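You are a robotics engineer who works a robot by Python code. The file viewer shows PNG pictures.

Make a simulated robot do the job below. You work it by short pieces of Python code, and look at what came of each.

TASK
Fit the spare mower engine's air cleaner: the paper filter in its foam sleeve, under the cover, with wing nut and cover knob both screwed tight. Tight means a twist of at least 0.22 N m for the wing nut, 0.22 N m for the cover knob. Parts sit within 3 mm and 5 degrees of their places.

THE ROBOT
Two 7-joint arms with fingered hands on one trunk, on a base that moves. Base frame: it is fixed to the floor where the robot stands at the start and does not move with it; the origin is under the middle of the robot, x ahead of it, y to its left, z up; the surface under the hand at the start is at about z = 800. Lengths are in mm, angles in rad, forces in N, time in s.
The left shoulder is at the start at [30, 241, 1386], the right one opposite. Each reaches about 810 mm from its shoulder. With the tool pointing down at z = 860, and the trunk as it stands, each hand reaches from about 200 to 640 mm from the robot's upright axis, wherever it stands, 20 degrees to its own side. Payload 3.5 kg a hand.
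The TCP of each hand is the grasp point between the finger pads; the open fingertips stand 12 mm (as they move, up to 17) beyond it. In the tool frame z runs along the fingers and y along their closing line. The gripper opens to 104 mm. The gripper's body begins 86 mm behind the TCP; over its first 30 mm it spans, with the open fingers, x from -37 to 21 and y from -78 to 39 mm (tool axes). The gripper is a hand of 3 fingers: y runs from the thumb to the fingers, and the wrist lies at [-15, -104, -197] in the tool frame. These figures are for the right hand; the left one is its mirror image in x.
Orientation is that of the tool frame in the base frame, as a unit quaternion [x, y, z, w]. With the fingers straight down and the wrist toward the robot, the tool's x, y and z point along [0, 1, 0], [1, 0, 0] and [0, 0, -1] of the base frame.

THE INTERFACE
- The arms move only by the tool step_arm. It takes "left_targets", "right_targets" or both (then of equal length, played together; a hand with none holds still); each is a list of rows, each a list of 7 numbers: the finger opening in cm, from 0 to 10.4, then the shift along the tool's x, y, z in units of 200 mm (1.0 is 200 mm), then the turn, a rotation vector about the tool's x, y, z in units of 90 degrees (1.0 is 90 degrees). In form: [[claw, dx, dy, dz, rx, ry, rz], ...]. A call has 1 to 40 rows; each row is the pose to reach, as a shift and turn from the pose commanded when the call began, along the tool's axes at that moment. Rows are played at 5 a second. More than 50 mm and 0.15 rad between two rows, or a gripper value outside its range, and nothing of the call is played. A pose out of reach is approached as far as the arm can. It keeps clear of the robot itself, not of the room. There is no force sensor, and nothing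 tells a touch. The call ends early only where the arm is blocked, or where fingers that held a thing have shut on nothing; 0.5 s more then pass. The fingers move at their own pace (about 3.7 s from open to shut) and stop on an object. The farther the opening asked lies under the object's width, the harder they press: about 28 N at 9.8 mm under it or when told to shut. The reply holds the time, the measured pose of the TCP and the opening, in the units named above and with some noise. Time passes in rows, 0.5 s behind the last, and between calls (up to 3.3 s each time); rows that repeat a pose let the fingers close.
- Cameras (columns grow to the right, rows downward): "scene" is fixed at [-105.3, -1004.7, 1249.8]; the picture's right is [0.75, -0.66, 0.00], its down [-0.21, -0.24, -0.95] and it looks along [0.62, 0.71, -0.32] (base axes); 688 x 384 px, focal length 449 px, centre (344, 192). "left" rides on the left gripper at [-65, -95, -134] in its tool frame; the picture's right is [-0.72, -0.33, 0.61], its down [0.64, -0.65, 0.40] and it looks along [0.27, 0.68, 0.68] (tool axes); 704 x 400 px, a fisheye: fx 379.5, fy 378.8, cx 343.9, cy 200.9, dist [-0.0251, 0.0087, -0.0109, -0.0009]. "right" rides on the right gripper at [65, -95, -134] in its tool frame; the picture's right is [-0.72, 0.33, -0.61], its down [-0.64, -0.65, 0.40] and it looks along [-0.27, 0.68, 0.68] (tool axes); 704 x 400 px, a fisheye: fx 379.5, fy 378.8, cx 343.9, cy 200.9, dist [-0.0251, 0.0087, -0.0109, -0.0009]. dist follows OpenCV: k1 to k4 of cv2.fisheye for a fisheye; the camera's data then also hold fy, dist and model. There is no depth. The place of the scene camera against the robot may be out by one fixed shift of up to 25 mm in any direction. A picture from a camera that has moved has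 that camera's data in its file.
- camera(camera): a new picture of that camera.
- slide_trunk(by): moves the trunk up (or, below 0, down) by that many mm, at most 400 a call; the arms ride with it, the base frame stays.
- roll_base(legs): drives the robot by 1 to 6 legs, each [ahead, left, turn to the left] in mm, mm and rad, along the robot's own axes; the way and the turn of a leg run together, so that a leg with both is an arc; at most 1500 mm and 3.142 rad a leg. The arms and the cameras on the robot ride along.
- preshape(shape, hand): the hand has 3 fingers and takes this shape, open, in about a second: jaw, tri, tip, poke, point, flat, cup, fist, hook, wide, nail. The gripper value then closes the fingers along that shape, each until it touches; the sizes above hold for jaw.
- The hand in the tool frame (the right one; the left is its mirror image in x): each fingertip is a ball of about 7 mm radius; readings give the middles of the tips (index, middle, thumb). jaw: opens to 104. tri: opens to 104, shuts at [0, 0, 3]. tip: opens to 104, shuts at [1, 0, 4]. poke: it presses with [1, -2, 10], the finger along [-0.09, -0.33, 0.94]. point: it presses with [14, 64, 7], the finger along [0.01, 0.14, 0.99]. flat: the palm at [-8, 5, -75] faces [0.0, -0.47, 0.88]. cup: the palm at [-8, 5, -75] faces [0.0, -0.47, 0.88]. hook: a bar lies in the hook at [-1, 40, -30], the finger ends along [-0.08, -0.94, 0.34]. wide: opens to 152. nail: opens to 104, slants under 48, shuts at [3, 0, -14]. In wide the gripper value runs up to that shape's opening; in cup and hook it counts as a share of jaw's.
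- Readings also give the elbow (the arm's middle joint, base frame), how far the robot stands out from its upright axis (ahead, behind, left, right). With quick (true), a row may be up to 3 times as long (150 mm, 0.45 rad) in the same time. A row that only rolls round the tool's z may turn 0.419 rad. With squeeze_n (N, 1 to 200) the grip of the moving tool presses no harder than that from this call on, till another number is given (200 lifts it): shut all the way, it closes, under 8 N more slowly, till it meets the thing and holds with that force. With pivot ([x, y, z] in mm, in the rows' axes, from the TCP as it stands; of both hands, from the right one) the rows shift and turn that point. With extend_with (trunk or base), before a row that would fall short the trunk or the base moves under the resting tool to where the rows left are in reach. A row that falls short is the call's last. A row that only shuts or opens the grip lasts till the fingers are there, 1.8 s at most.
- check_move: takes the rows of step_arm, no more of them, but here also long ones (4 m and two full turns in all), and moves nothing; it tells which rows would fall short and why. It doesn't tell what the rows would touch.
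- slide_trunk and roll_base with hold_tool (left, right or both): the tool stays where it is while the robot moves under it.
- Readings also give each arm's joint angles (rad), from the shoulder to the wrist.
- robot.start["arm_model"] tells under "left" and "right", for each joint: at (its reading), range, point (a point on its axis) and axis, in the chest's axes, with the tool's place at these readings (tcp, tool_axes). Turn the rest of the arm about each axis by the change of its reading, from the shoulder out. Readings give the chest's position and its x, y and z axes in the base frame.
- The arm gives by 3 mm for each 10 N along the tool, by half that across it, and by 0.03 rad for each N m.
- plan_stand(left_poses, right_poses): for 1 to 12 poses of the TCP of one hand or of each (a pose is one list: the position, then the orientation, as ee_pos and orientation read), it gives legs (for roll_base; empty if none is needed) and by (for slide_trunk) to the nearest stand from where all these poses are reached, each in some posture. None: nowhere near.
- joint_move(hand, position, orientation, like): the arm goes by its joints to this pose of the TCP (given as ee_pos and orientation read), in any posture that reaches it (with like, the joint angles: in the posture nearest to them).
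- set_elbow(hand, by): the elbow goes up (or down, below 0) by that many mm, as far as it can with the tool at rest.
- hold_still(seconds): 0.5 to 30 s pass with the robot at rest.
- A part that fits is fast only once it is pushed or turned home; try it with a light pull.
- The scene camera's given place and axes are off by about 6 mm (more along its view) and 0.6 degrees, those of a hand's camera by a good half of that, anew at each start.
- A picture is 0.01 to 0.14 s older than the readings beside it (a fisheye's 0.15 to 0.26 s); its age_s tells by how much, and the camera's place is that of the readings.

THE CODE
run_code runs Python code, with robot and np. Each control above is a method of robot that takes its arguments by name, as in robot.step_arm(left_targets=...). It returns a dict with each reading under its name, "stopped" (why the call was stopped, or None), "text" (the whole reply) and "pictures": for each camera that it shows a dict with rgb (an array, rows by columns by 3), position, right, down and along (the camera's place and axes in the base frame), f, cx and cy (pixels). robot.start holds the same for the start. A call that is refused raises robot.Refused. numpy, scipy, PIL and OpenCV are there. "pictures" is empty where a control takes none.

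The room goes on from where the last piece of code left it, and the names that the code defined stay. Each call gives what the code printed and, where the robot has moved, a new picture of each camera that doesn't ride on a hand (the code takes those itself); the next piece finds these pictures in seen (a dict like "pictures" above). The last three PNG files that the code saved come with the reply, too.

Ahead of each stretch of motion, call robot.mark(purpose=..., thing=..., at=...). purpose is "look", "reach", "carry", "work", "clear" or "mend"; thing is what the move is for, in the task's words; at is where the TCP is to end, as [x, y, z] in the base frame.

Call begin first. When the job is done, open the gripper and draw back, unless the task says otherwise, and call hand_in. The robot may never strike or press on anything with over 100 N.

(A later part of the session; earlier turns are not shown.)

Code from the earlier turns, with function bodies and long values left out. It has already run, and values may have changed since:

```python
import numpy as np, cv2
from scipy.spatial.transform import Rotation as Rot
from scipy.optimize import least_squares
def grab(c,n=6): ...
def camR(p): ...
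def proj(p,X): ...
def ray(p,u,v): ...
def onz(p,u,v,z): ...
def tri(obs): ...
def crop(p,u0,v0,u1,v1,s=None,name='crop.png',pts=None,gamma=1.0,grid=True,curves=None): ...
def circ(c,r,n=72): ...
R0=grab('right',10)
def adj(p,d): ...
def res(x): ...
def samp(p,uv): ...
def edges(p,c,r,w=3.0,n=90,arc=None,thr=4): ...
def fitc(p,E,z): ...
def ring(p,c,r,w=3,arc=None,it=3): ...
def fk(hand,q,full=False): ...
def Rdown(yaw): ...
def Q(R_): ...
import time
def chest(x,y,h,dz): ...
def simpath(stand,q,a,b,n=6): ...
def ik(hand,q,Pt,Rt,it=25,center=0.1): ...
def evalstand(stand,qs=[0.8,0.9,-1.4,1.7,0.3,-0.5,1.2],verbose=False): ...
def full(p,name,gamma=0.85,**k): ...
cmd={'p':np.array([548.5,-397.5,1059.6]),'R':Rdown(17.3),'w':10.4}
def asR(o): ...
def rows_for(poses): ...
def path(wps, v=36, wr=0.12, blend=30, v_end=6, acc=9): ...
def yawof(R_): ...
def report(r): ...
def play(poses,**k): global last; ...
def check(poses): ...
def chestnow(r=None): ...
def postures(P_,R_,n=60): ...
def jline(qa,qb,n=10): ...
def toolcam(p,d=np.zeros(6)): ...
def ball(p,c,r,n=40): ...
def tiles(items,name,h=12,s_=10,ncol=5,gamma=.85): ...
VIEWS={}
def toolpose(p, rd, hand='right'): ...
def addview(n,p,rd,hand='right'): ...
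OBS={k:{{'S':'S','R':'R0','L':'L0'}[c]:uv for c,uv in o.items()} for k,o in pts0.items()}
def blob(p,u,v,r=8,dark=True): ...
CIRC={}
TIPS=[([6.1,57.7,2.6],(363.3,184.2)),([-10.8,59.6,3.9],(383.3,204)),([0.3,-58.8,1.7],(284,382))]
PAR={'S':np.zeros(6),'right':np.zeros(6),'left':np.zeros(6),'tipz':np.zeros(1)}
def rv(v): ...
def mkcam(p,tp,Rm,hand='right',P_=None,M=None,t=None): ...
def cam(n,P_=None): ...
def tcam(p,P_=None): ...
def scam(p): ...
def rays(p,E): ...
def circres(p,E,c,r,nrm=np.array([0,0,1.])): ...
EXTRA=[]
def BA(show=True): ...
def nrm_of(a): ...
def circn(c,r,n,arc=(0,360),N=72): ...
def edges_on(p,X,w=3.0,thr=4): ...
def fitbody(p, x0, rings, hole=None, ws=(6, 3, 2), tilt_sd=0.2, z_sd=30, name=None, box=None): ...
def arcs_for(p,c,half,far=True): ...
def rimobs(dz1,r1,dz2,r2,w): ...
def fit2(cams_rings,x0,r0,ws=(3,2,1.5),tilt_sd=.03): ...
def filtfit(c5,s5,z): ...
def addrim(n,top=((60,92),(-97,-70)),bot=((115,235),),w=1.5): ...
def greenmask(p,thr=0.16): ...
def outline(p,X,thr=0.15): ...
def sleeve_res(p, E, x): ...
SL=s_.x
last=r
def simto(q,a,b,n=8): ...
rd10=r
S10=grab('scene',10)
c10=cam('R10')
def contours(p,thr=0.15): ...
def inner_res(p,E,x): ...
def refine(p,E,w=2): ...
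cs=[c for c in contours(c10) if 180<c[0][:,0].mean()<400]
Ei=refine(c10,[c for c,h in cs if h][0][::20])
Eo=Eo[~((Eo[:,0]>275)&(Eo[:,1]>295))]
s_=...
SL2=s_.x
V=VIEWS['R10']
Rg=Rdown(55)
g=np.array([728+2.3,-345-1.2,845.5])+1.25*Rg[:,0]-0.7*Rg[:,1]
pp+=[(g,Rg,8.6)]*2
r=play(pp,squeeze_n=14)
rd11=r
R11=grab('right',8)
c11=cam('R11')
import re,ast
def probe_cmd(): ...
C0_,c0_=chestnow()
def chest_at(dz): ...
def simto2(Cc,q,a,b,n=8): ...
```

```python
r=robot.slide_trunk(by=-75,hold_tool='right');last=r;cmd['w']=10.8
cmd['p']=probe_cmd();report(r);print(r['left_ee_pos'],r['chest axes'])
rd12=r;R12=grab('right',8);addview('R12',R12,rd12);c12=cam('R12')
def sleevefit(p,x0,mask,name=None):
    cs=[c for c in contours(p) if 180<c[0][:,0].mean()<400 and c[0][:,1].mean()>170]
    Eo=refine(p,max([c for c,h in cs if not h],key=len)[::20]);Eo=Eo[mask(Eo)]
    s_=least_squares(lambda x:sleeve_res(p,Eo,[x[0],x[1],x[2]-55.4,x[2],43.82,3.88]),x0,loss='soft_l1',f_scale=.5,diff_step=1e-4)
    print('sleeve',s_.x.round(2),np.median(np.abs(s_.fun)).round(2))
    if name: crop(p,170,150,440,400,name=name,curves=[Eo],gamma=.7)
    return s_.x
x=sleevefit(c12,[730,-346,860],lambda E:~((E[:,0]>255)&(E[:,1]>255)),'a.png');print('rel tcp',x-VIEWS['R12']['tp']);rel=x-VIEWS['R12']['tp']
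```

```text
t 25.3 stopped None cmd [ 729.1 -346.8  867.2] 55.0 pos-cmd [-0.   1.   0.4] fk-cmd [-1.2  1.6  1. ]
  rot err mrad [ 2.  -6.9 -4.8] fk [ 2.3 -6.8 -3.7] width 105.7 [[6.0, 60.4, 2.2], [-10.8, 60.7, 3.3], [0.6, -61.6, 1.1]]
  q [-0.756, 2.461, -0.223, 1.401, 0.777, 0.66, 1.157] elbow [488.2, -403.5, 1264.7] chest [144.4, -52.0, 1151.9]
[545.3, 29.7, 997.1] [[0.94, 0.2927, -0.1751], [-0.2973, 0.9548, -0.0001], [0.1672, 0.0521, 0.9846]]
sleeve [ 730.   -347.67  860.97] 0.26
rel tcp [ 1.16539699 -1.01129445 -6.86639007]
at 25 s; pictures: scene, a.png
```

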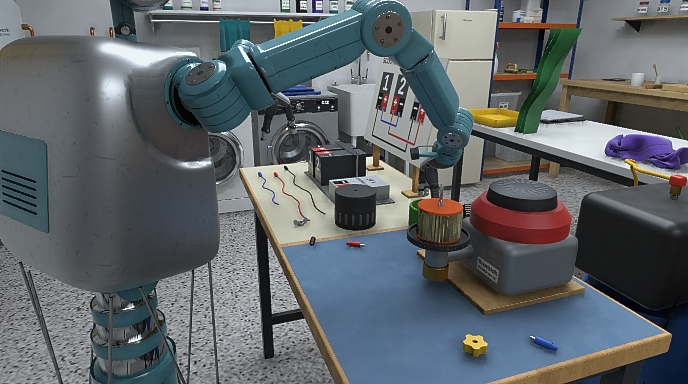

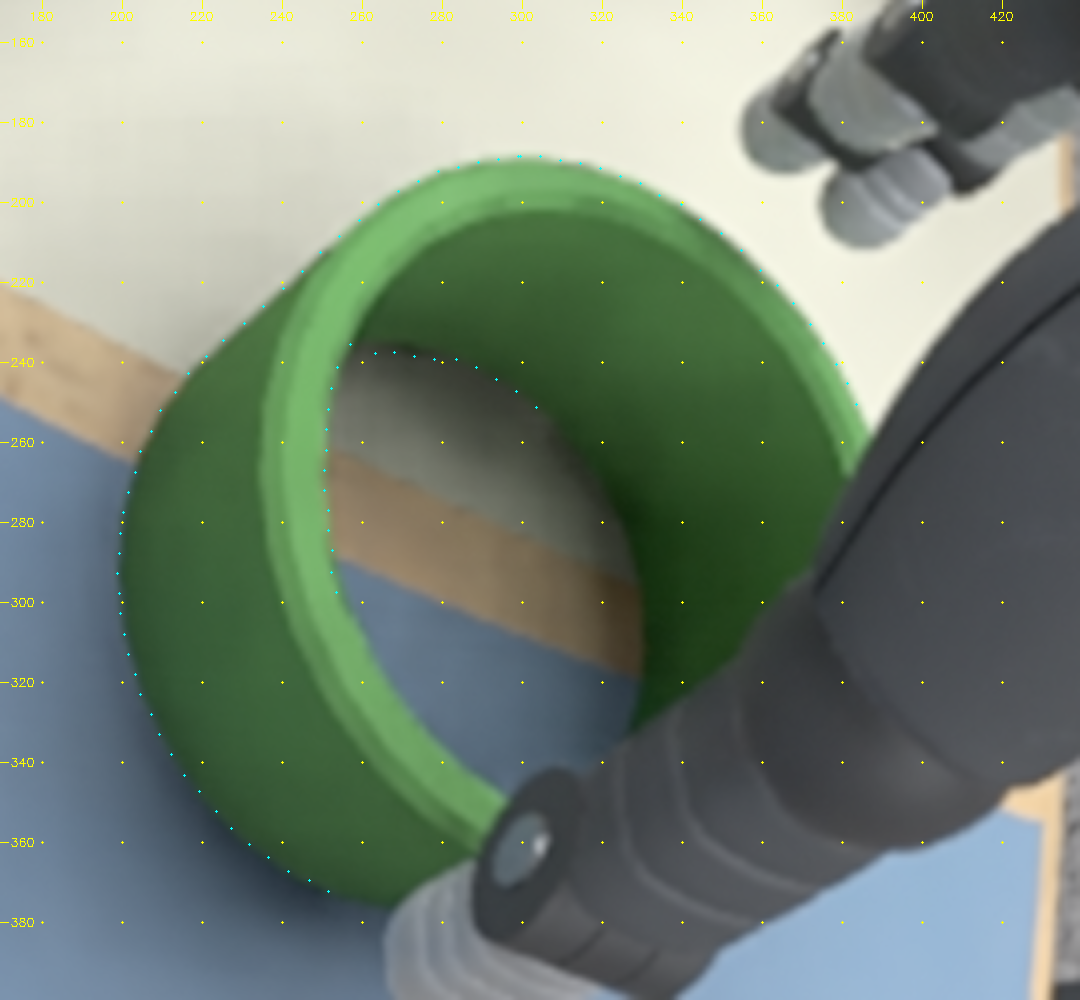

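```python
def tipsat(d):
    t=robot.check_move(right_targets=[[cmd['w'],*[float(v)/200 for v in d],0,0,0]])['text'];return np.array(ast.literal_eval(re.search(r'\(base frame\): (\[\[.*\]\])',t).group(1)))
def sync():
    A=[];B=[];F=np.array(last['right_fingertips'])
    for d in [(1900,0,0),(-1900,0,0),(0,1900,0),(0,-1900,0),(0,0,1900),(0,0,-1900)]:
        A.append(F+d);B.append(tipsat(d))
    A=np.vstack(A);B=np.vstack(B);Rm=Rot.align_vectors(B-B.mean(0),A-A.mean(0))[0].as_matrix();p=B.mean(0)-Rm@A.mean(0)
    print('sync dp',(p-cmd['p']).round(2),'drot mrad',(1000*Rot.from_matrix(Rm@cmd['R'].T).as_rotvec()).round(1));cmd['p']=p;cmd['R']=Rm
t0=time.time();sync();print(time.time()-t0)
g=cmd['p']+[rel[0],rel[1],0]+1.25*Rg[:,0]-0.7*Rg[:,1];g[2]=846
pp=path([(g,55,10.4)],v=14)
pp+=[(g,Rg,8.6)]*2
r=play(pp,squeeze_n=14)
rd13=r;R13=grab('right',8);addview('R13',R13,rd13)
c13=cam('R13')
full(c13,'a.png',curves=[proj(c13,circ([SL2[0],SL2[1],SL2[3]-3.7],SL2[4]+d)) for d in (-3.7,3.7)],pts=proj(c13,[PAR['p'+k] for k in OBS]))
```

```text
Traceback (most recent call last):
  File "code35", line 10, in <module>
    t0=time.time();sync();print(time.time()-t0)
                   ~~~~^^
  File "code35", line 7, in sync
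    A.append(F+d);B.append(tipsat(d))
                           ~~~~~~^^^
  File "code35", line 3, in tipsat
    t=robot.check_move(right_targets=[[cmd['w'],*[float(v)/200 for v in d],0,0,0]])['text'];return np.array(ast.literal_eval(re.search(r'\(base frame\): (\[\[.*\]\])',t).group(1)))
      ~~~~~~~~~~~~~~~~^^^^^^^^^^^^^^^^^^^^^^^^^^^^^^^^^^^^^^^^^^^^^^^^^^^^^^^^^^^^^
Refused: 9.5 is not a number from -7.5 to 7.5
at 25 s; pictures: none, as the robot has not moved
```

```python
def sync():
    A=[];B=[];F=np.array(last['right_fingertips']);D=1000
    for d in [(D,0,0),(-D,0,0),(0,D,0),(0,-D,0),(0,0,D),(0,0,-D)]:
        A.append(F+d);B.append(tipsat(d))
    A=np.vstack(A);B=np.vstack(B);Rm=Rot.align_vectors(B-B.mean(0),A-A.mean(0))[0].as_matrix();p=B.mean(0)-Rm@A.mean(0)
    print('sync dp',(p-cmd['p']).round(2),'drot mrad',(1000*Rot.from_matrix(Rm@cmd['R'].T).as_rotvec()).round(1))
    assert np.linalg.norm(p-last['right_ee_pos'])<15
    cmd['p']=p;cmd['R']=Rm
t0=time.time();sync();print(time.time()-t0)
g=cmd['p']+[rel[0],rel[1],0]+1.25*Rg[:,0]-0.7*Rg[:,1];g[2]=846
pp=path([(g,55,10.4)],v=14)
pp+=[(g,Rg,8.6)]*2
r=play(pp,squeeze_n=14)
rd13=r;R13=grab('right',8);addview('R13',R13,rd13)
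c13=cam('R13')
full(c13,'a.png',curves=[proj(c13,circ([SL2[0],SL2[1],SL2[3]-3.7],SL2[4]+d)) for d in (-3.7,3.7)],pts=proj(c13,[PAR['p'+k] for k in OBS]))
```

```text
sync dp [-0.09  0.03  0.07] drot mrad [-1.  -4.7 -1.9]
7.006059646606445
t 27.4 stopped None cmd [ 728.8 -347.6  846. ] 55.0 pos-cmd [-1.1  0.9 -0.1] fk-cmd [-0.5  1.2  0.7]
  rot err mrad [-4.4 -0.7  1.5] fk [-3.2  0.3  1.4] width 94.3 [[5.8, 53.7, 4.3], [-11.3, 53.2, 4.0], [-0.2, -53.2, 2.5]]
  q [-0.819, 2.398, -0.126, 1.367, 0.672, 0.614, 1.199] elbow [486.7, -415.7, 1244.3] chest [144.9, -52.7, 1152.3]
  NOTE ["right joints allow a turn about the tool's z of: [2.793, -0.698]"]
at 27 s; pictures: scene, a.png
```

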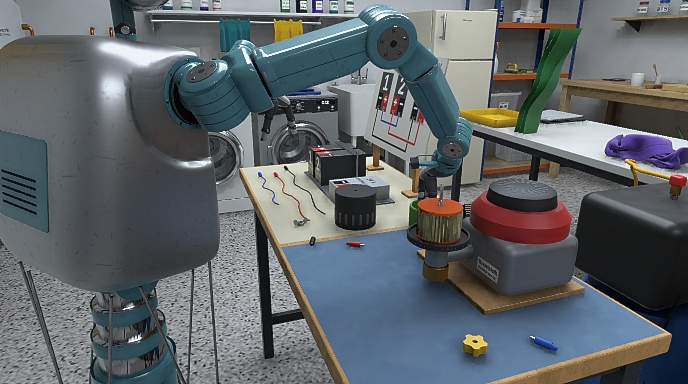

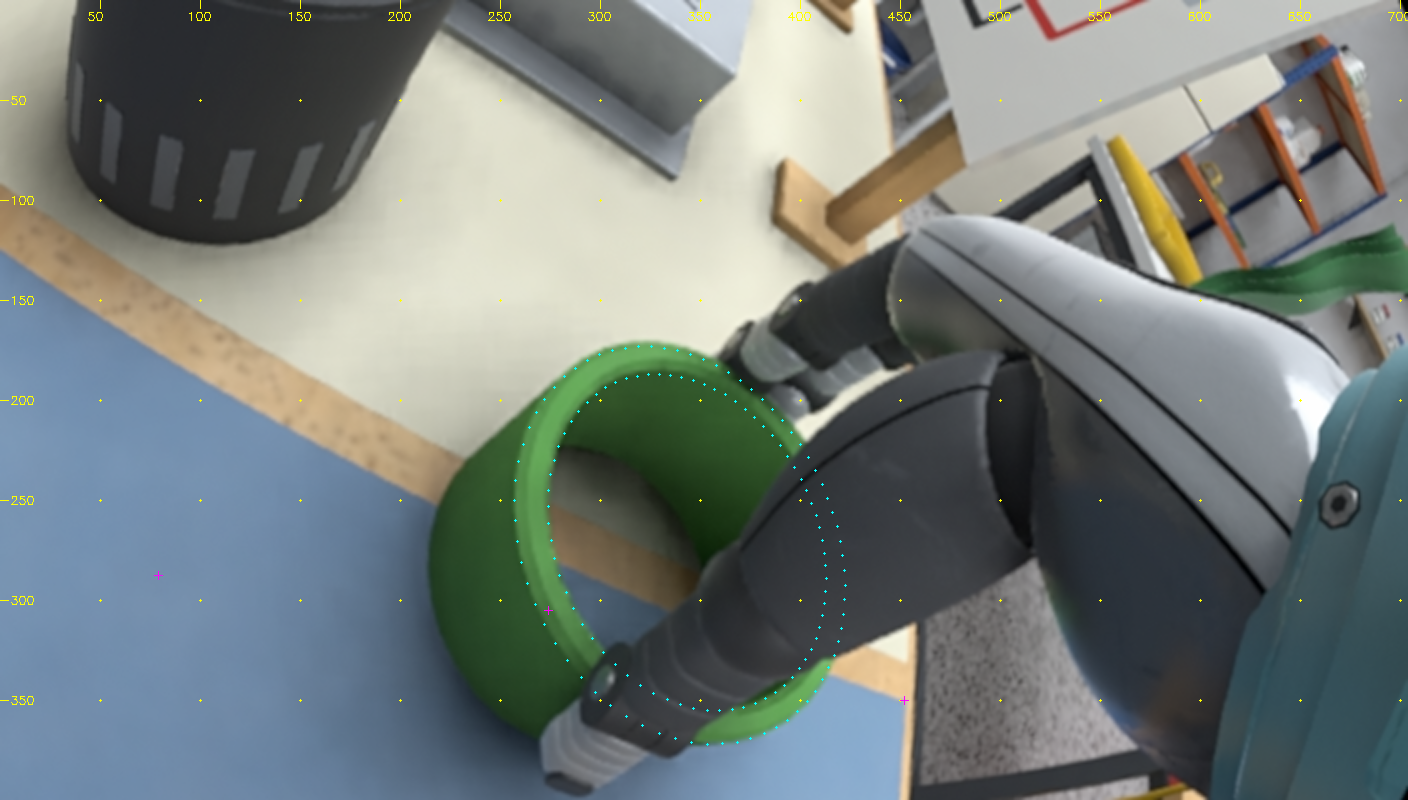

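```python
sb=PAR['pstudb'];off=Rg@np.array([-1.25,0.7,0])
h=np.array([sb[0],sb[1],1060])-off-[0.5,0.3,0]
robot.mark(purpose='carry',thing='foam sleeve',at=[float(h[0]),float(h[1]),947])
pp=path([([722,-353,915],55,8.0),([590,-470,1061],55,8.0),(h,55,8.0),([h[0],h[1],1010],55,8.0)],blend=24)
print(np.array([p[0] for p in pp]).round(0))
r=play(pp,squeeze_n=24)
rd14=r;R14=grab('right',8);S14=grab('scene',10);addview('R14',R14,rd14)
c14=cam('R14');s14=scam(S14)
cur=[circ(sb+[0,0,PAR[k][0]],PAR[k][1]) for k in ('crimtop','crimbot')]+[circ([sb[0],sb[1],z],39.8) for z in (905.5,962.5)]
crop(c14,150,150,450,400,name='a.png',gamma=.7,curves=[proj(c14,c) for c in cur])
crop(s14,390,160,500,260,name='c.png',gamma=.8,curves=[proj(s14,c) for c in cur])
tiles([(n+' '+k,cam(n),PAR['p'+k]) for n in ['R14'] for k in ['cover','wing','bw','rw','board','bluec','redtip','stud']],'b.png',ncol=4,s_=10)
```

```text
[[ 728. -348.  856.]
 [ 726. -350.  873.]
 [ 723. -352.  899.]
 [ 712. -362.  925.]
 [ 693. -379.  947.]
 [ 673. -396.  969.]
 [ 654. -414.  991.]
 [ 634. -431. 1012.]
 [ 614. -448. 1034.]
 [ 594. -466. 1054.]
 [ 571. -487. 1061.]
 [ 546. -510. 1060.]
 [ 525. -530. 1056.]
 [ 520. -535. 1037.]
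 [ 520. -535. 1020.]
 [ 520. -535. 1010.]]
t 31.1 stopped None cmd [ 519.8 -535.  1010. ] 55.0 pos-cmd [1.4 0.1 1.3] fk-cmd [ 1.8 -1.2  0.8]
  rot err mrad [-2.5 -1.3  1.5] fk [-3.1 -1.  -0.2] width 93.5 [[5.8, 52.4, 4.0], [-10.4, 52.3, 3.2], [-0.2, -53.2, 2.5]]
  q [0.586, 2.335, -1.112, 1.686, -0.091, 1.019, 1.433] elbow [246.4, -520.4, 1329.2] chest [145.5, -54.2, 1151.3]
  NOTE ["right joints allow a turn about the tool's z of: [0.698, -5.236]"]
at 31 s; pictures: scene, a.png, c.png, b.png
```

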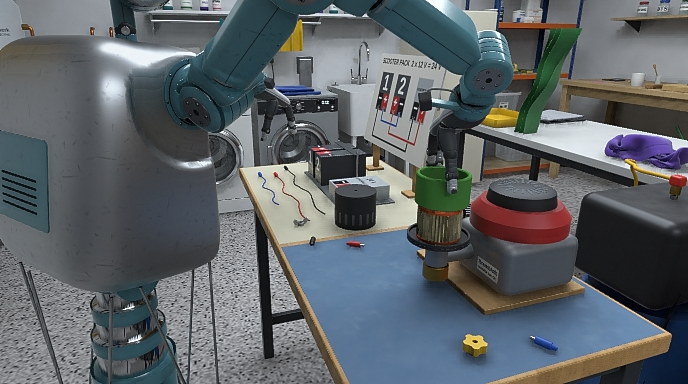

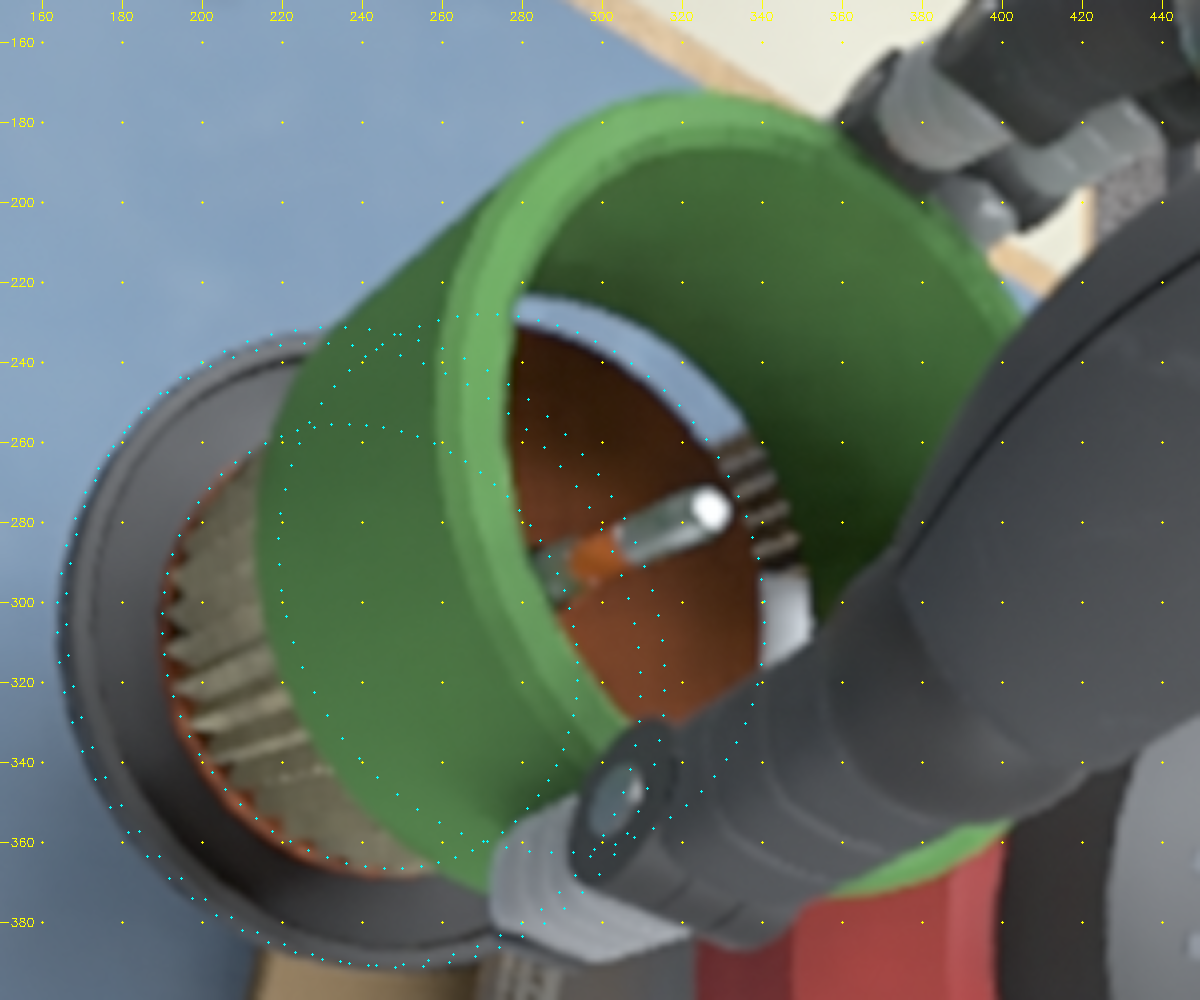

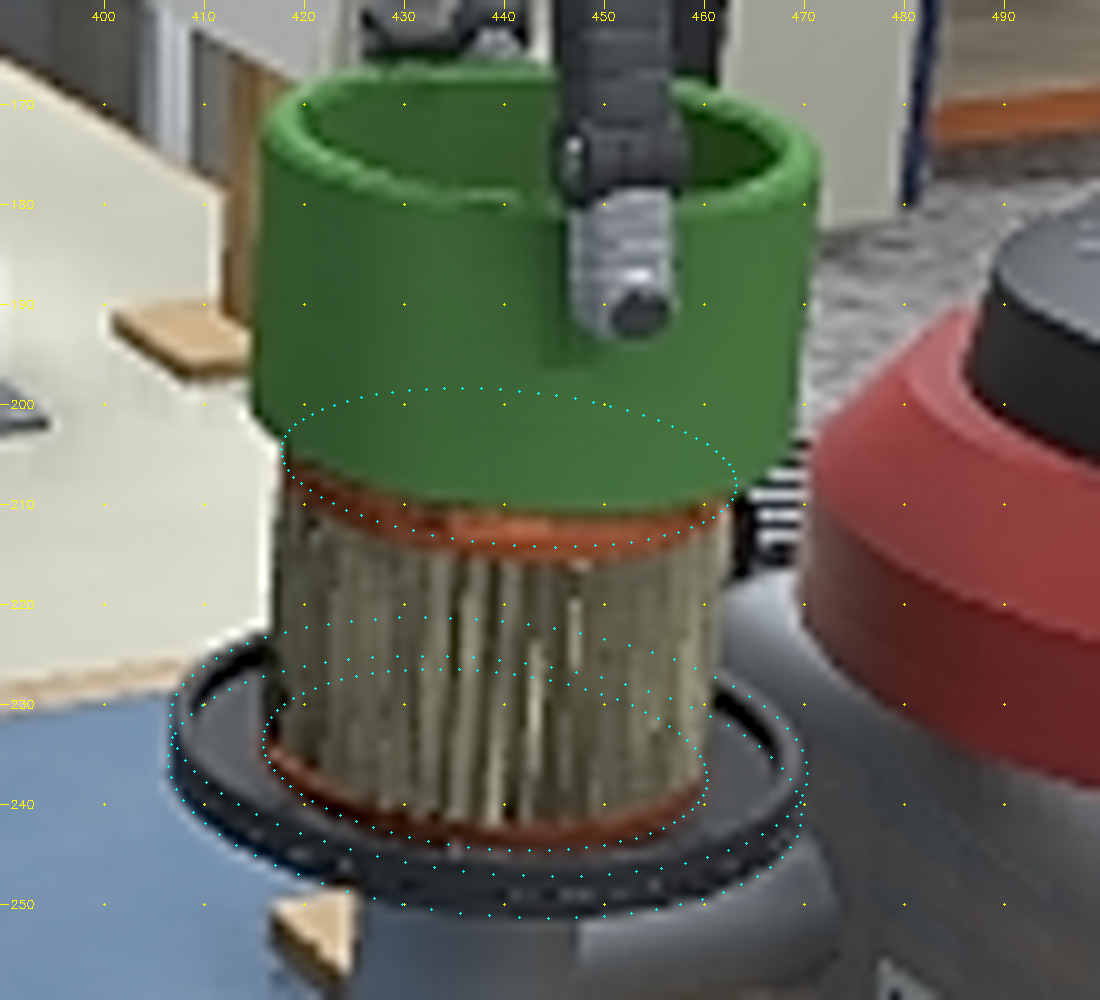

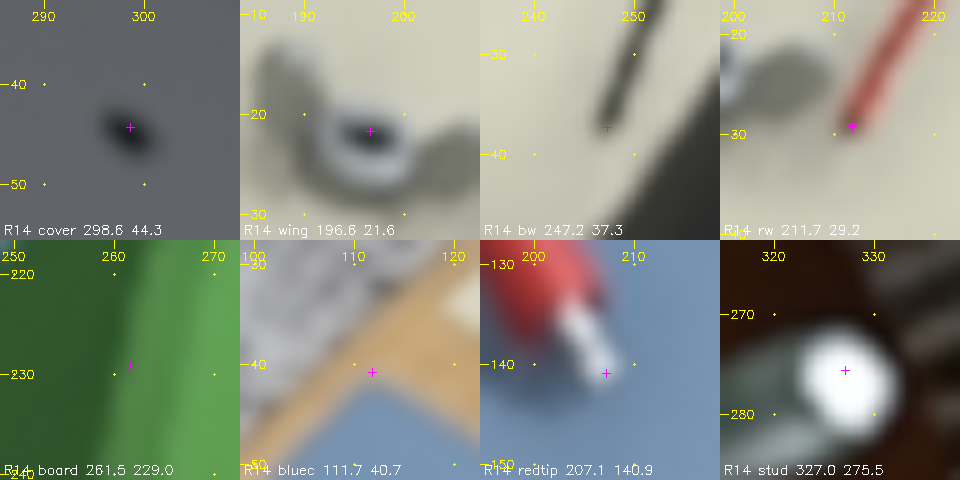

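```python
OBS['cover']['R14']=blob(R14,298.3,44.8,7);OBS['wing']['R14']=(196.3,22.1);OBS['bw']['R14']=(247,38);OBS['rw']['R14']=(211.3,29.7);OBS['bluec']['R14']=(111.7,41.3);OBS['redtip']['R14']=(207.2,141.3);OBS['stud']['R14']=(327.4,276.7)
OBS['stud']['R7']=(377.3,250.5);OBS['board']['R7']=(231.3,190.4);OBS['redtip']['R7']=(139.6,117.3);OBS['bluef']['R7']=(376.5,130.8)
import inspect
# looser per-view prior (readings scatter about 1.2 mm)
VSD=1.1
def BA(show=True):
    for n in VIEWS: PAR.setdefault('v'+n,np.zeros(6))
    for k,o in OBS.items():
        if 'p'+k not in PAR: PAR['p'+k]=tri([(cam(n),*uv) for n,uv in o.items()])[0]
    for k,o in CIRC.items(): PAR.setdefault('c'+k,np.array([o['dz'][0],o['r']],float))
    used=[n for n in VIEWS if any(n in o for o in OBS.values()) or any(n in o['obs'] for o in CIRC.values())]
    ks=[k for k in PAR if not(k[0]=='v' and k[1:] not in used)];sz=np.cumsum([0]+[len(PAR[k]) for k in ks])
    un=lambda x:{k:x[sz[i]:sz[i+1]] for i,k in enumerate(ks)}
    def res(x):
        P_=un(x);Cs={n:cam(n,P_) for n in ['S']+used};r=[]
        for n,cm in Cs.items():
            kk=[k for k in OBS if n in OBS[k]]
            if kk: r.append(((proj(cm,[P_['p'+k] for k in kk])-[OBS[k][n] for k in kk])/0.35).ravel())
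        for k,o in CIRC.items():
            dz,rr=P_['c'+k];r.append([(dz-o['dz'][0])/o['dz'][1]])
            for n,E in o['obs'].items(): r.append(circres(Cs[n],E,P_['p'+o['pt']]+[0,0,dz],rr)/0.35*np.sqrt(5/len(E)))
        T=tcam(R0,P_)
        r.append(((proj(T,[np.array(c)+[0,0,P_['tipz'][0]] for c,uv in TIPS])-[uv for c,uv in TIPS])/1.8).ravel());r.append((P_['tipz']+0.5)/2)
        r+= [P_['S'][:3]/14,P_['S'][3:]/.007]
        for h in ('right','left'): r+=[P_[h][:3]/2.5,P_[h][3:]/.005]
        for n in used: r+=[P_['v'+n][:3]/[VSD,VSD,.7],P_['v'+n][3:]/.0015]
        for f in EXTRA: r.append(f(P_))
        return np.concatenate(r)
    s=least_squares(res,np.concatenate([PAR[k] for k in ks]),loss='soft_l1',f_scale=2,x_scale='jac',max_nfev=25)
    PAR.update(un(s.x));sd=un(np.sqrt(np.diag(np.linalg.pinv(s.jac.T@s.jac))))
    print('cost',round(s.cost,1),len(s.fun))
    for k in ks:
        if show is True or (show and k in show): print(k,PAR[k][:3].round(1),(1000*PAR[k][3:]).round(1),'+-',sd[k][:3].round(1))
addrim('R14',top=((-105,-85),),w=1.5)
BA(show=['S','right','vR7','vR14','pstudb','pstud','crimtop','crimbot','pbluec','pwing','pcover'])
sb=PAR['pstudb'];c14=cam('R14');s14=scam(S14)
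def tube_res(p,E,x,inner=False,H=55.4,rc=43.82,rt=3.88):
    n=nrm_of(x[3:5]);D=rays(p,E);hs=(rt,H-rt) if inner else np.linspace(rt,H-rt,25)
    Pm=np.concatenate([circn(x[:3]+h*n,rc,n,N=300) for h in hs])-p['position']
    al=D@Pm.T;d2=(Pm**2).sum(1)[None]-al**2;sg=1
    if not inner:
        Hh=cv2.convexHull(proj(p,Pm+p['position']).astype(np.float32));sg=np.array([-1 if cv2.pointPolygonTest(Hh,(float(u),float(v)),False)>0 else 1 for u,v in E])
    return sg*np.sqrt(np.maximum(d2.min(1),0))-rt
Eh=np.vstack([refine(c14,c[::20]) for c,hh in contours(c14) if 200<c[:,0].mean()<420 and c[:,1].mean()>170])
Es=np.vstack([refine(s14,c[::8],1.2) for c,hh in contours(s14) if 410<c[:,0].mean()<470 and 160<c[:,1].mean()<215])
Es=Es[~((Es[:,0]>443)&(Es[:,0]<460)&(Es[:,1]<200))]
x=np.array([sb[0]+1.5,sb[1]-2,969,0,0])
for th in (3,1.2):
    Eo=Eh[np.abs(tube_res(c14,Eh,x))<th];Ei=Eh[(np.abs(tube_res(c14,Eh,x,True))<th)&(Eh[:,0]>272)&(Eh[:,0]<356)&(Eh[:,1]>218)&(Eh[:,1]<325)]
    s_=least_squares(lambda x:np.r_[tube_res(c14,Eo,x),tube_res(c14,Ei,x,True),.6*tube_res(s14,Es,x)],x,loss='soft_l1',f_scale=.4,x_scale=[1,1,1,.02,.02],diff_step=None);x=s_.x
print('sleeve bottom centre',x[:3].round(2),'tilt',np.degrees(x[3:]).round(2),np.median(np.abs(s_.fun)),len(Eo),len(Ei),len(Es));xs=x
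az=np.degrees(np.arctan2(*(sb-c14['position'])[1::-1]));s10=scam(S10)
xF=fit2([(c14,0,None,(az-35,az+65)),(c14,-57,None,(az+115,az+255)),(s10,0,None,(-55,25)),(s10,0,None,(50,125)),(s10,-57,None,(140,295))],[sb[0],sb[1],962.5,0,0],39.8,tilt_sd=.001)
print('sleeve - filter',xs[:3]-xF[:3])
```

```text
cost 79.7 627
S [ 7.5 10.  -3.1] [-6.8 -2.8 11.2] +- [3.6 2.6 3.4]
right [ 0.1 -2.3 -0.7] [ 1.  -0.8 -2.4] +- [0.8 0.8 1.7]
pcover [ 607.5 -213.1  889. ] [] +- [1.2 0.9 1.9]
pwing [ 491.7 -139.2  811.2] [] +- [1.3 1.  2. ]
pstud [ 521.6 -535.2 1003.6] [] +- [1.1 0.7 1.8]
pstudb [ 521.6 -535.2  916.1] [] +- [1.1 0.7 1.9]
pbluec [ 385.7 -214.   802.7] [] +- [1.2 1.  2. ]
crimtop [-7.7 57. ] [] +- [0.6 0.2]
crimbot [-15.7  56.9] [] +- [0.6 0.2]
vR7 [-0.2  1.5  1.3] [-0.1 -0.1  0.3] +- [0.6 0.5 0.6]
vR14 [-0.   0.1  0. ] [ 0.1 -0.6 -0. ] +- [0.6 0.6 0.4]
sleeve bottom centre [ 522.23 -535.98  969.71] tilt [ 0.53 -0.12] 0.22396289498942518 77 42 79
fit2 [ 518.81 -536.67  966.46] tilt [0. 0.] r 39.02 res 0.24 [18, 26, 16, 13, 28]
sleeve - filter [3.42479859 0.68924357 3.24487522]
at 31 s; pictures: none, as the robot has not moved
```

```python
def tube_curves(x,H=55.4):
    n=nrm_of(x[3:5]);return [circn(x[:3]+h*n,r_,n) for h in (3.9,H-3.9) for r_ in (47.7,39.95)]
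print(np.round(tube_res(s14,Es,xs),1));print(Es.round(0)[::6].tolist())
xF=fit2([(c14,0,39.8,(az-35,az+65)),(c14,-56.5,39.8,(az+115,az+255)),(s10,0,39.8,(-55,25)),(s10,0,39.8,(50,125))],[sb[0],sb[1],962.5,0,0],39.8,tilt_sd=.001,ws=(2,1.5))
cur=tube_curves(xs)+[circ(xF[:3],39.8)]
crop(c14,150,150,450,400,name='a.png',gamma=.7,curves=[proj(c14,c) for c in cur])
crop(s14,400,160,490,230,name='b.png',gamma=.8,curves=[proj(s14,c) for c in cur],pts=Es)
crop(s10,400,180,490,255,name='c.png',gamma=.8,curves=[proj(s10,c) for c in cur[-1:]])
```

```text
[ 0.7  3.3 -2.1 -1.  -1.6 -2.  -0.1  0.6  0.8  0.1 -0.1 -0.4 -0.6 -0.
  0.6  0.4  0.1  0.5  0.3 -0.1 -0.2  0.5  0.3  1.7 -0.   1.6  0.3 -0.3
  0.4 -0.6 -0.2 -0.8  0.9  0.4  0.7  0.4  0.6  0.9  0.9  1.  -1.  -0.7
  0.3 -0.7  0.   1.5  1.5  1.8  2.1  2.9  2.7  0.5  0.2 -0.2 -0.1 -0.4
  0.9  0.  -0.4  0.8 -0.4  0.2 -0.2  0.  -0.2  0.6 -1.9 -1.4 -1.2 -0.8
  1.2  2.2 -0.5  1.3 -1.7 -0.3 -0.1  0.1  0.5]
[[428.0, 165.0], [417.0, 170.0], [416.0, 182.0], [414.0, 194.0], [420.0, 205.0], [432.0, 209.0], [444.0, 211.0], [456.0, 211.0], [468.0, 208.0], [470.0, 196.0], [471.0, 184.0], [469.0, 173.0], [440.0, 166.0], [428.0, 166.0]]
fit2 [ 520.08 -536.16  964.05] tilt [-0. -0.] r 39.8 res 0.26 [18, 27, 15, 13]
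at 31 s; pictures: a.png, b.png, c.png
```

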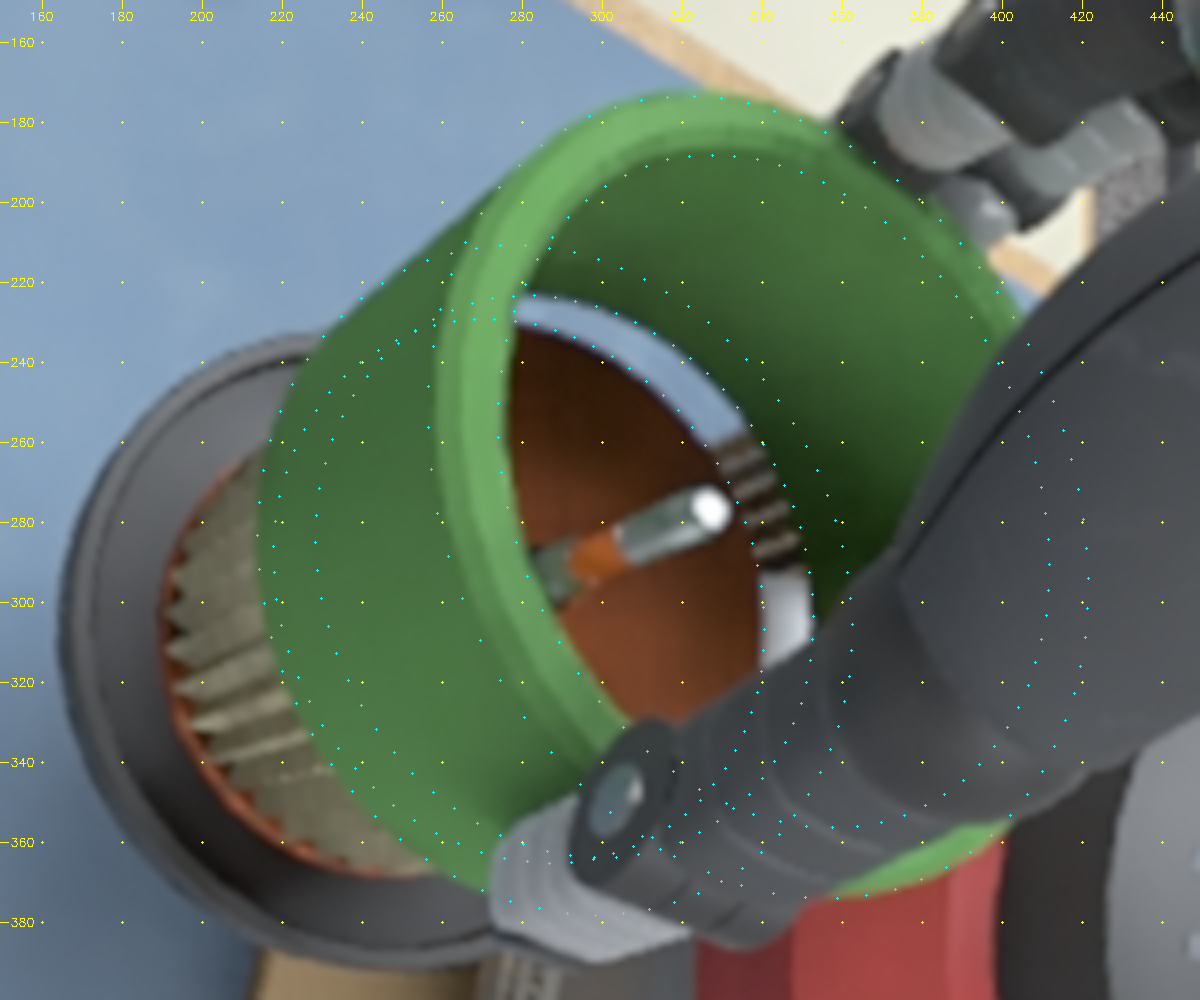

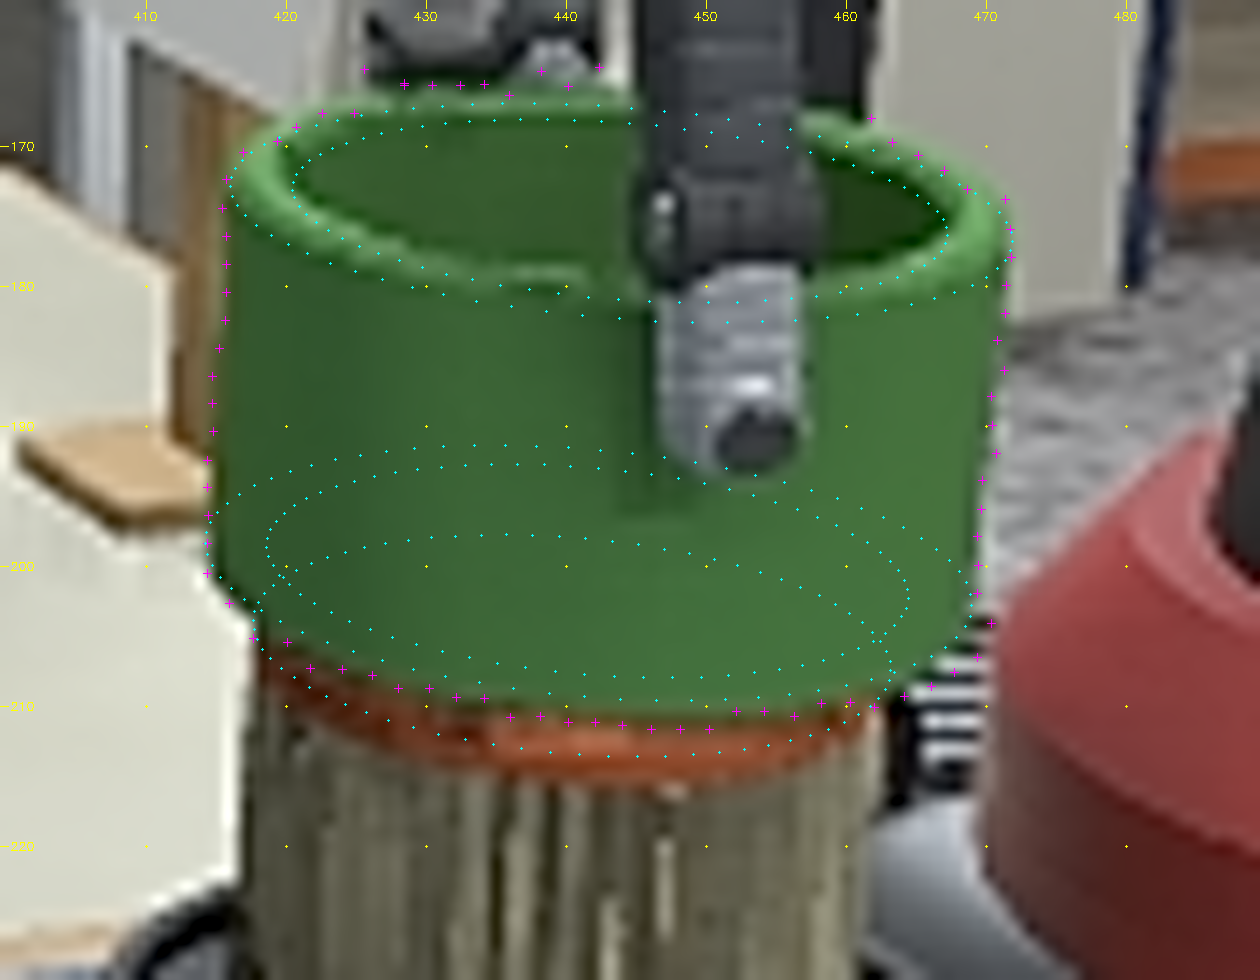

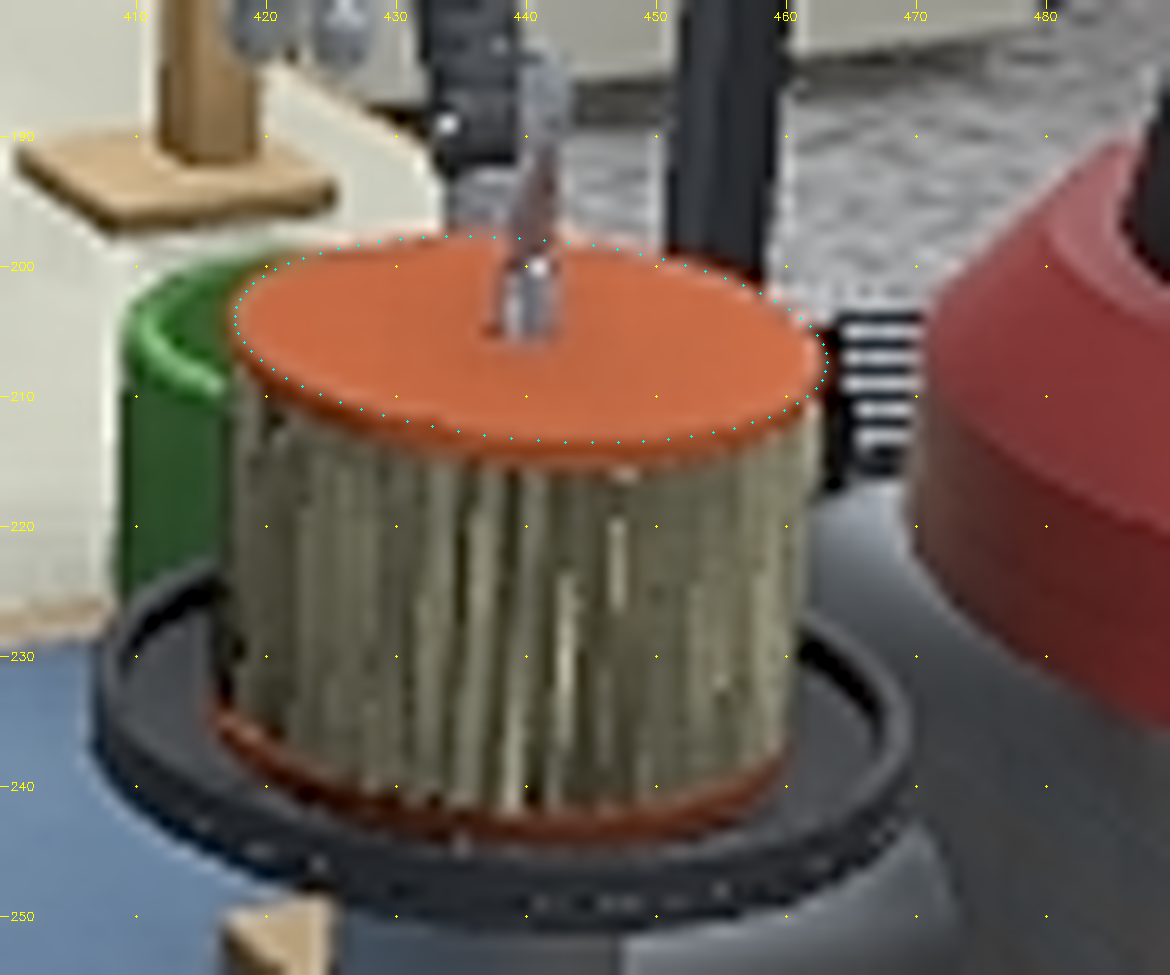

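```python
h3=cmd['p']+[-1.8,0.7,0]
robot.mark(purpose='work',thing='foam sleeve',at=[float(h3[0]),float(h3[1]),946])
r=play([(np.array([h3[0],h3[1],z]),Rg,8.0) for z in (1008,1005.5,1003,1000,997)])
rd15=r;R15=grab('right',6);S15=grab('scene',8);addview('R15',R15,rd15)
crop(cam('R15'),150,150,450,400,name='a.png',gamma=.7)
crop(S15,390,160,500,260,name='c.png',gamma=.8)
```

```text
t 32.4 stopped None cmd [ 518.  -534.3  997. ] 55.0 pos-cmd [ 1.9  0.7 -0.2] fk-cmd [ 2.  -1.  -0.4]
  rot err mrad [-2.5 -1.3  1.5] fk [-3.1 -0.8  1.6] width 94.0 [[5.2, 53.6, 4.5], [-10.4, 52.3, 3.2], [-0.2, -53.2, 2.5]]
  q [0.592, 2.316, -1.136, 1.703, -0.096, 0.986, 1.414] elbow [246.1, -522.6, 1320.0] chest [145.6, -54.3, 1151.3]
  NOTE ["right joints allow a turn about the tool's z of: [0.873, -5.061]"]
at 32 s; pictures: scene, a.png, c.png
```

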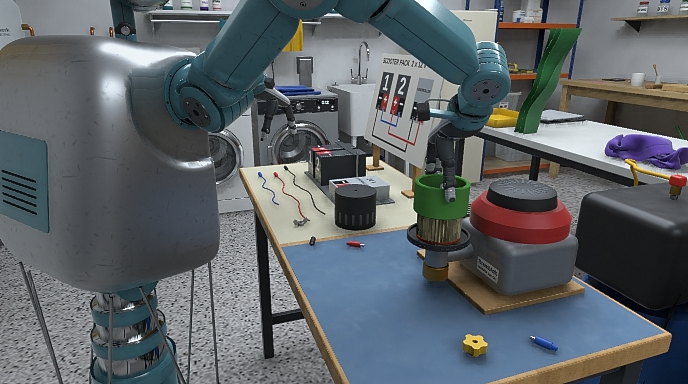

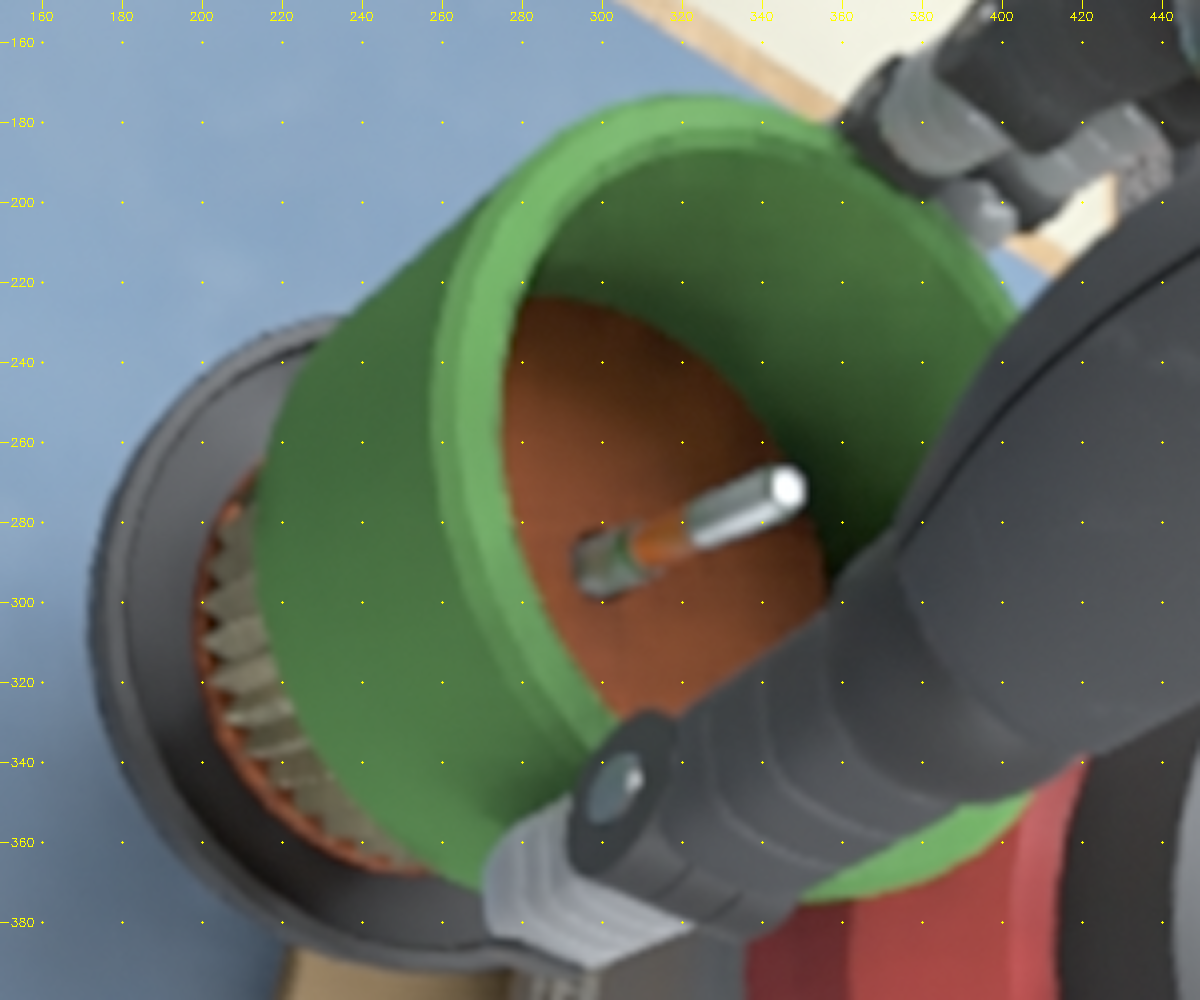

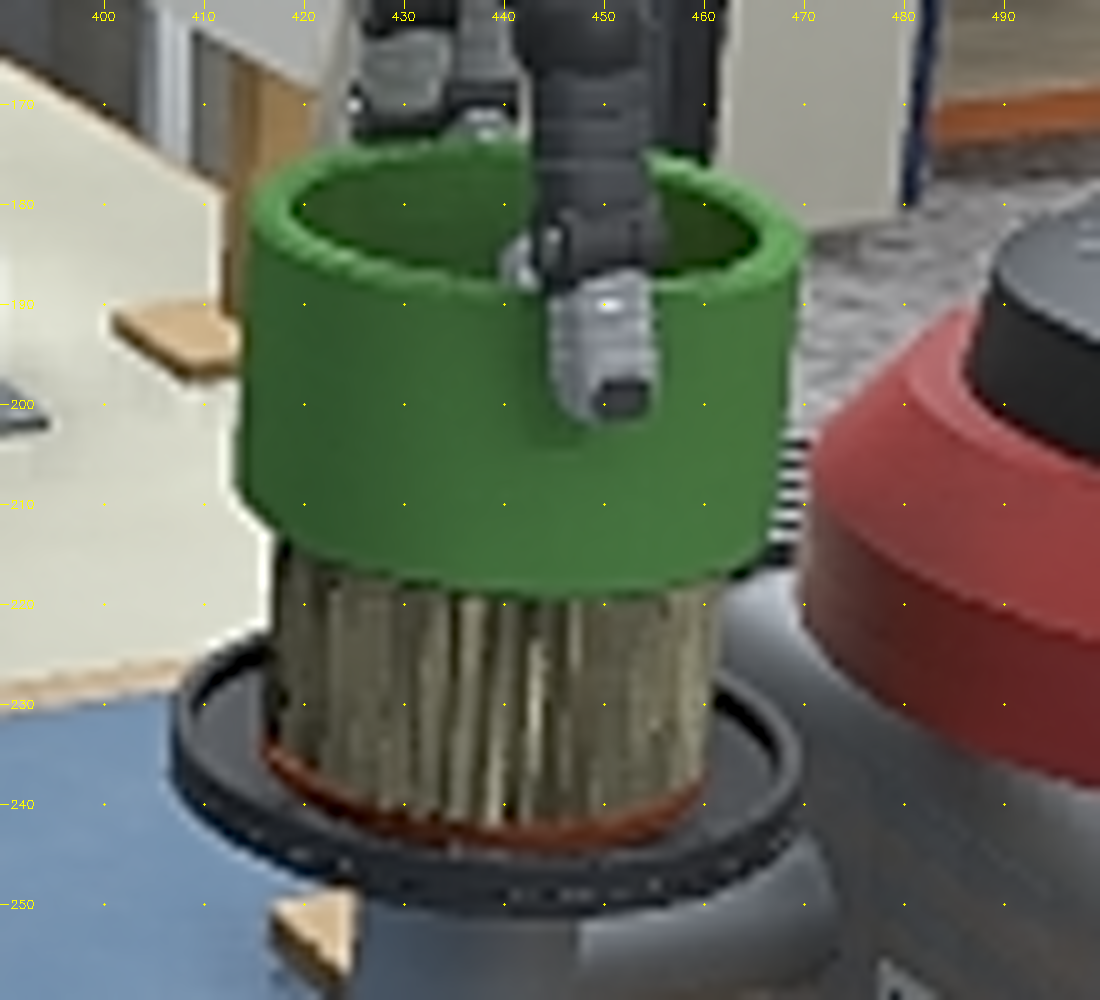

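```python
r=play([(np.array([h3[0],h3[1],z]),Rg,8.0) for z in (992,985,978,971,964,958,954,950.5,947.5,945)])
rd16=r;R16=grab('right',6);S16=grab('scene',8);addview('R16',R16,rd16)
crop(cam('R16'),170,140,460,400,name='a.png',gamma=.7)
crop(S16,390,160,500,260,name='c.png',gamma=.8)
```

```text
t 34.7 stopped None cmd [ 518.  -534.3  945. ] 55.0 pos-cmd [0.5 0.4 3.2] fk-cmd [ 0.3 -1.6  1.6]
  rot err mrad [-1.8 -5.7  1.5] fk [-1.8 -5.2  0.2] width 95.0 [[5.6, 52.7, 6.8], [-11.0, 52.0, 5.0], [-1.4, -54.4, 3.7]]
  q [0.607, 2.224, -1.218, 1.717, -0.105, 0.883, 1.344] elbow [253.9, -539.9, 1295.3] chest [145.0, -54.0, 1151.4]
  NOTE ["right joints allow a turn about the tool's z of: [4.363, -6.283]"]
at 35 s; pictures: scene, a.png, c.png
```

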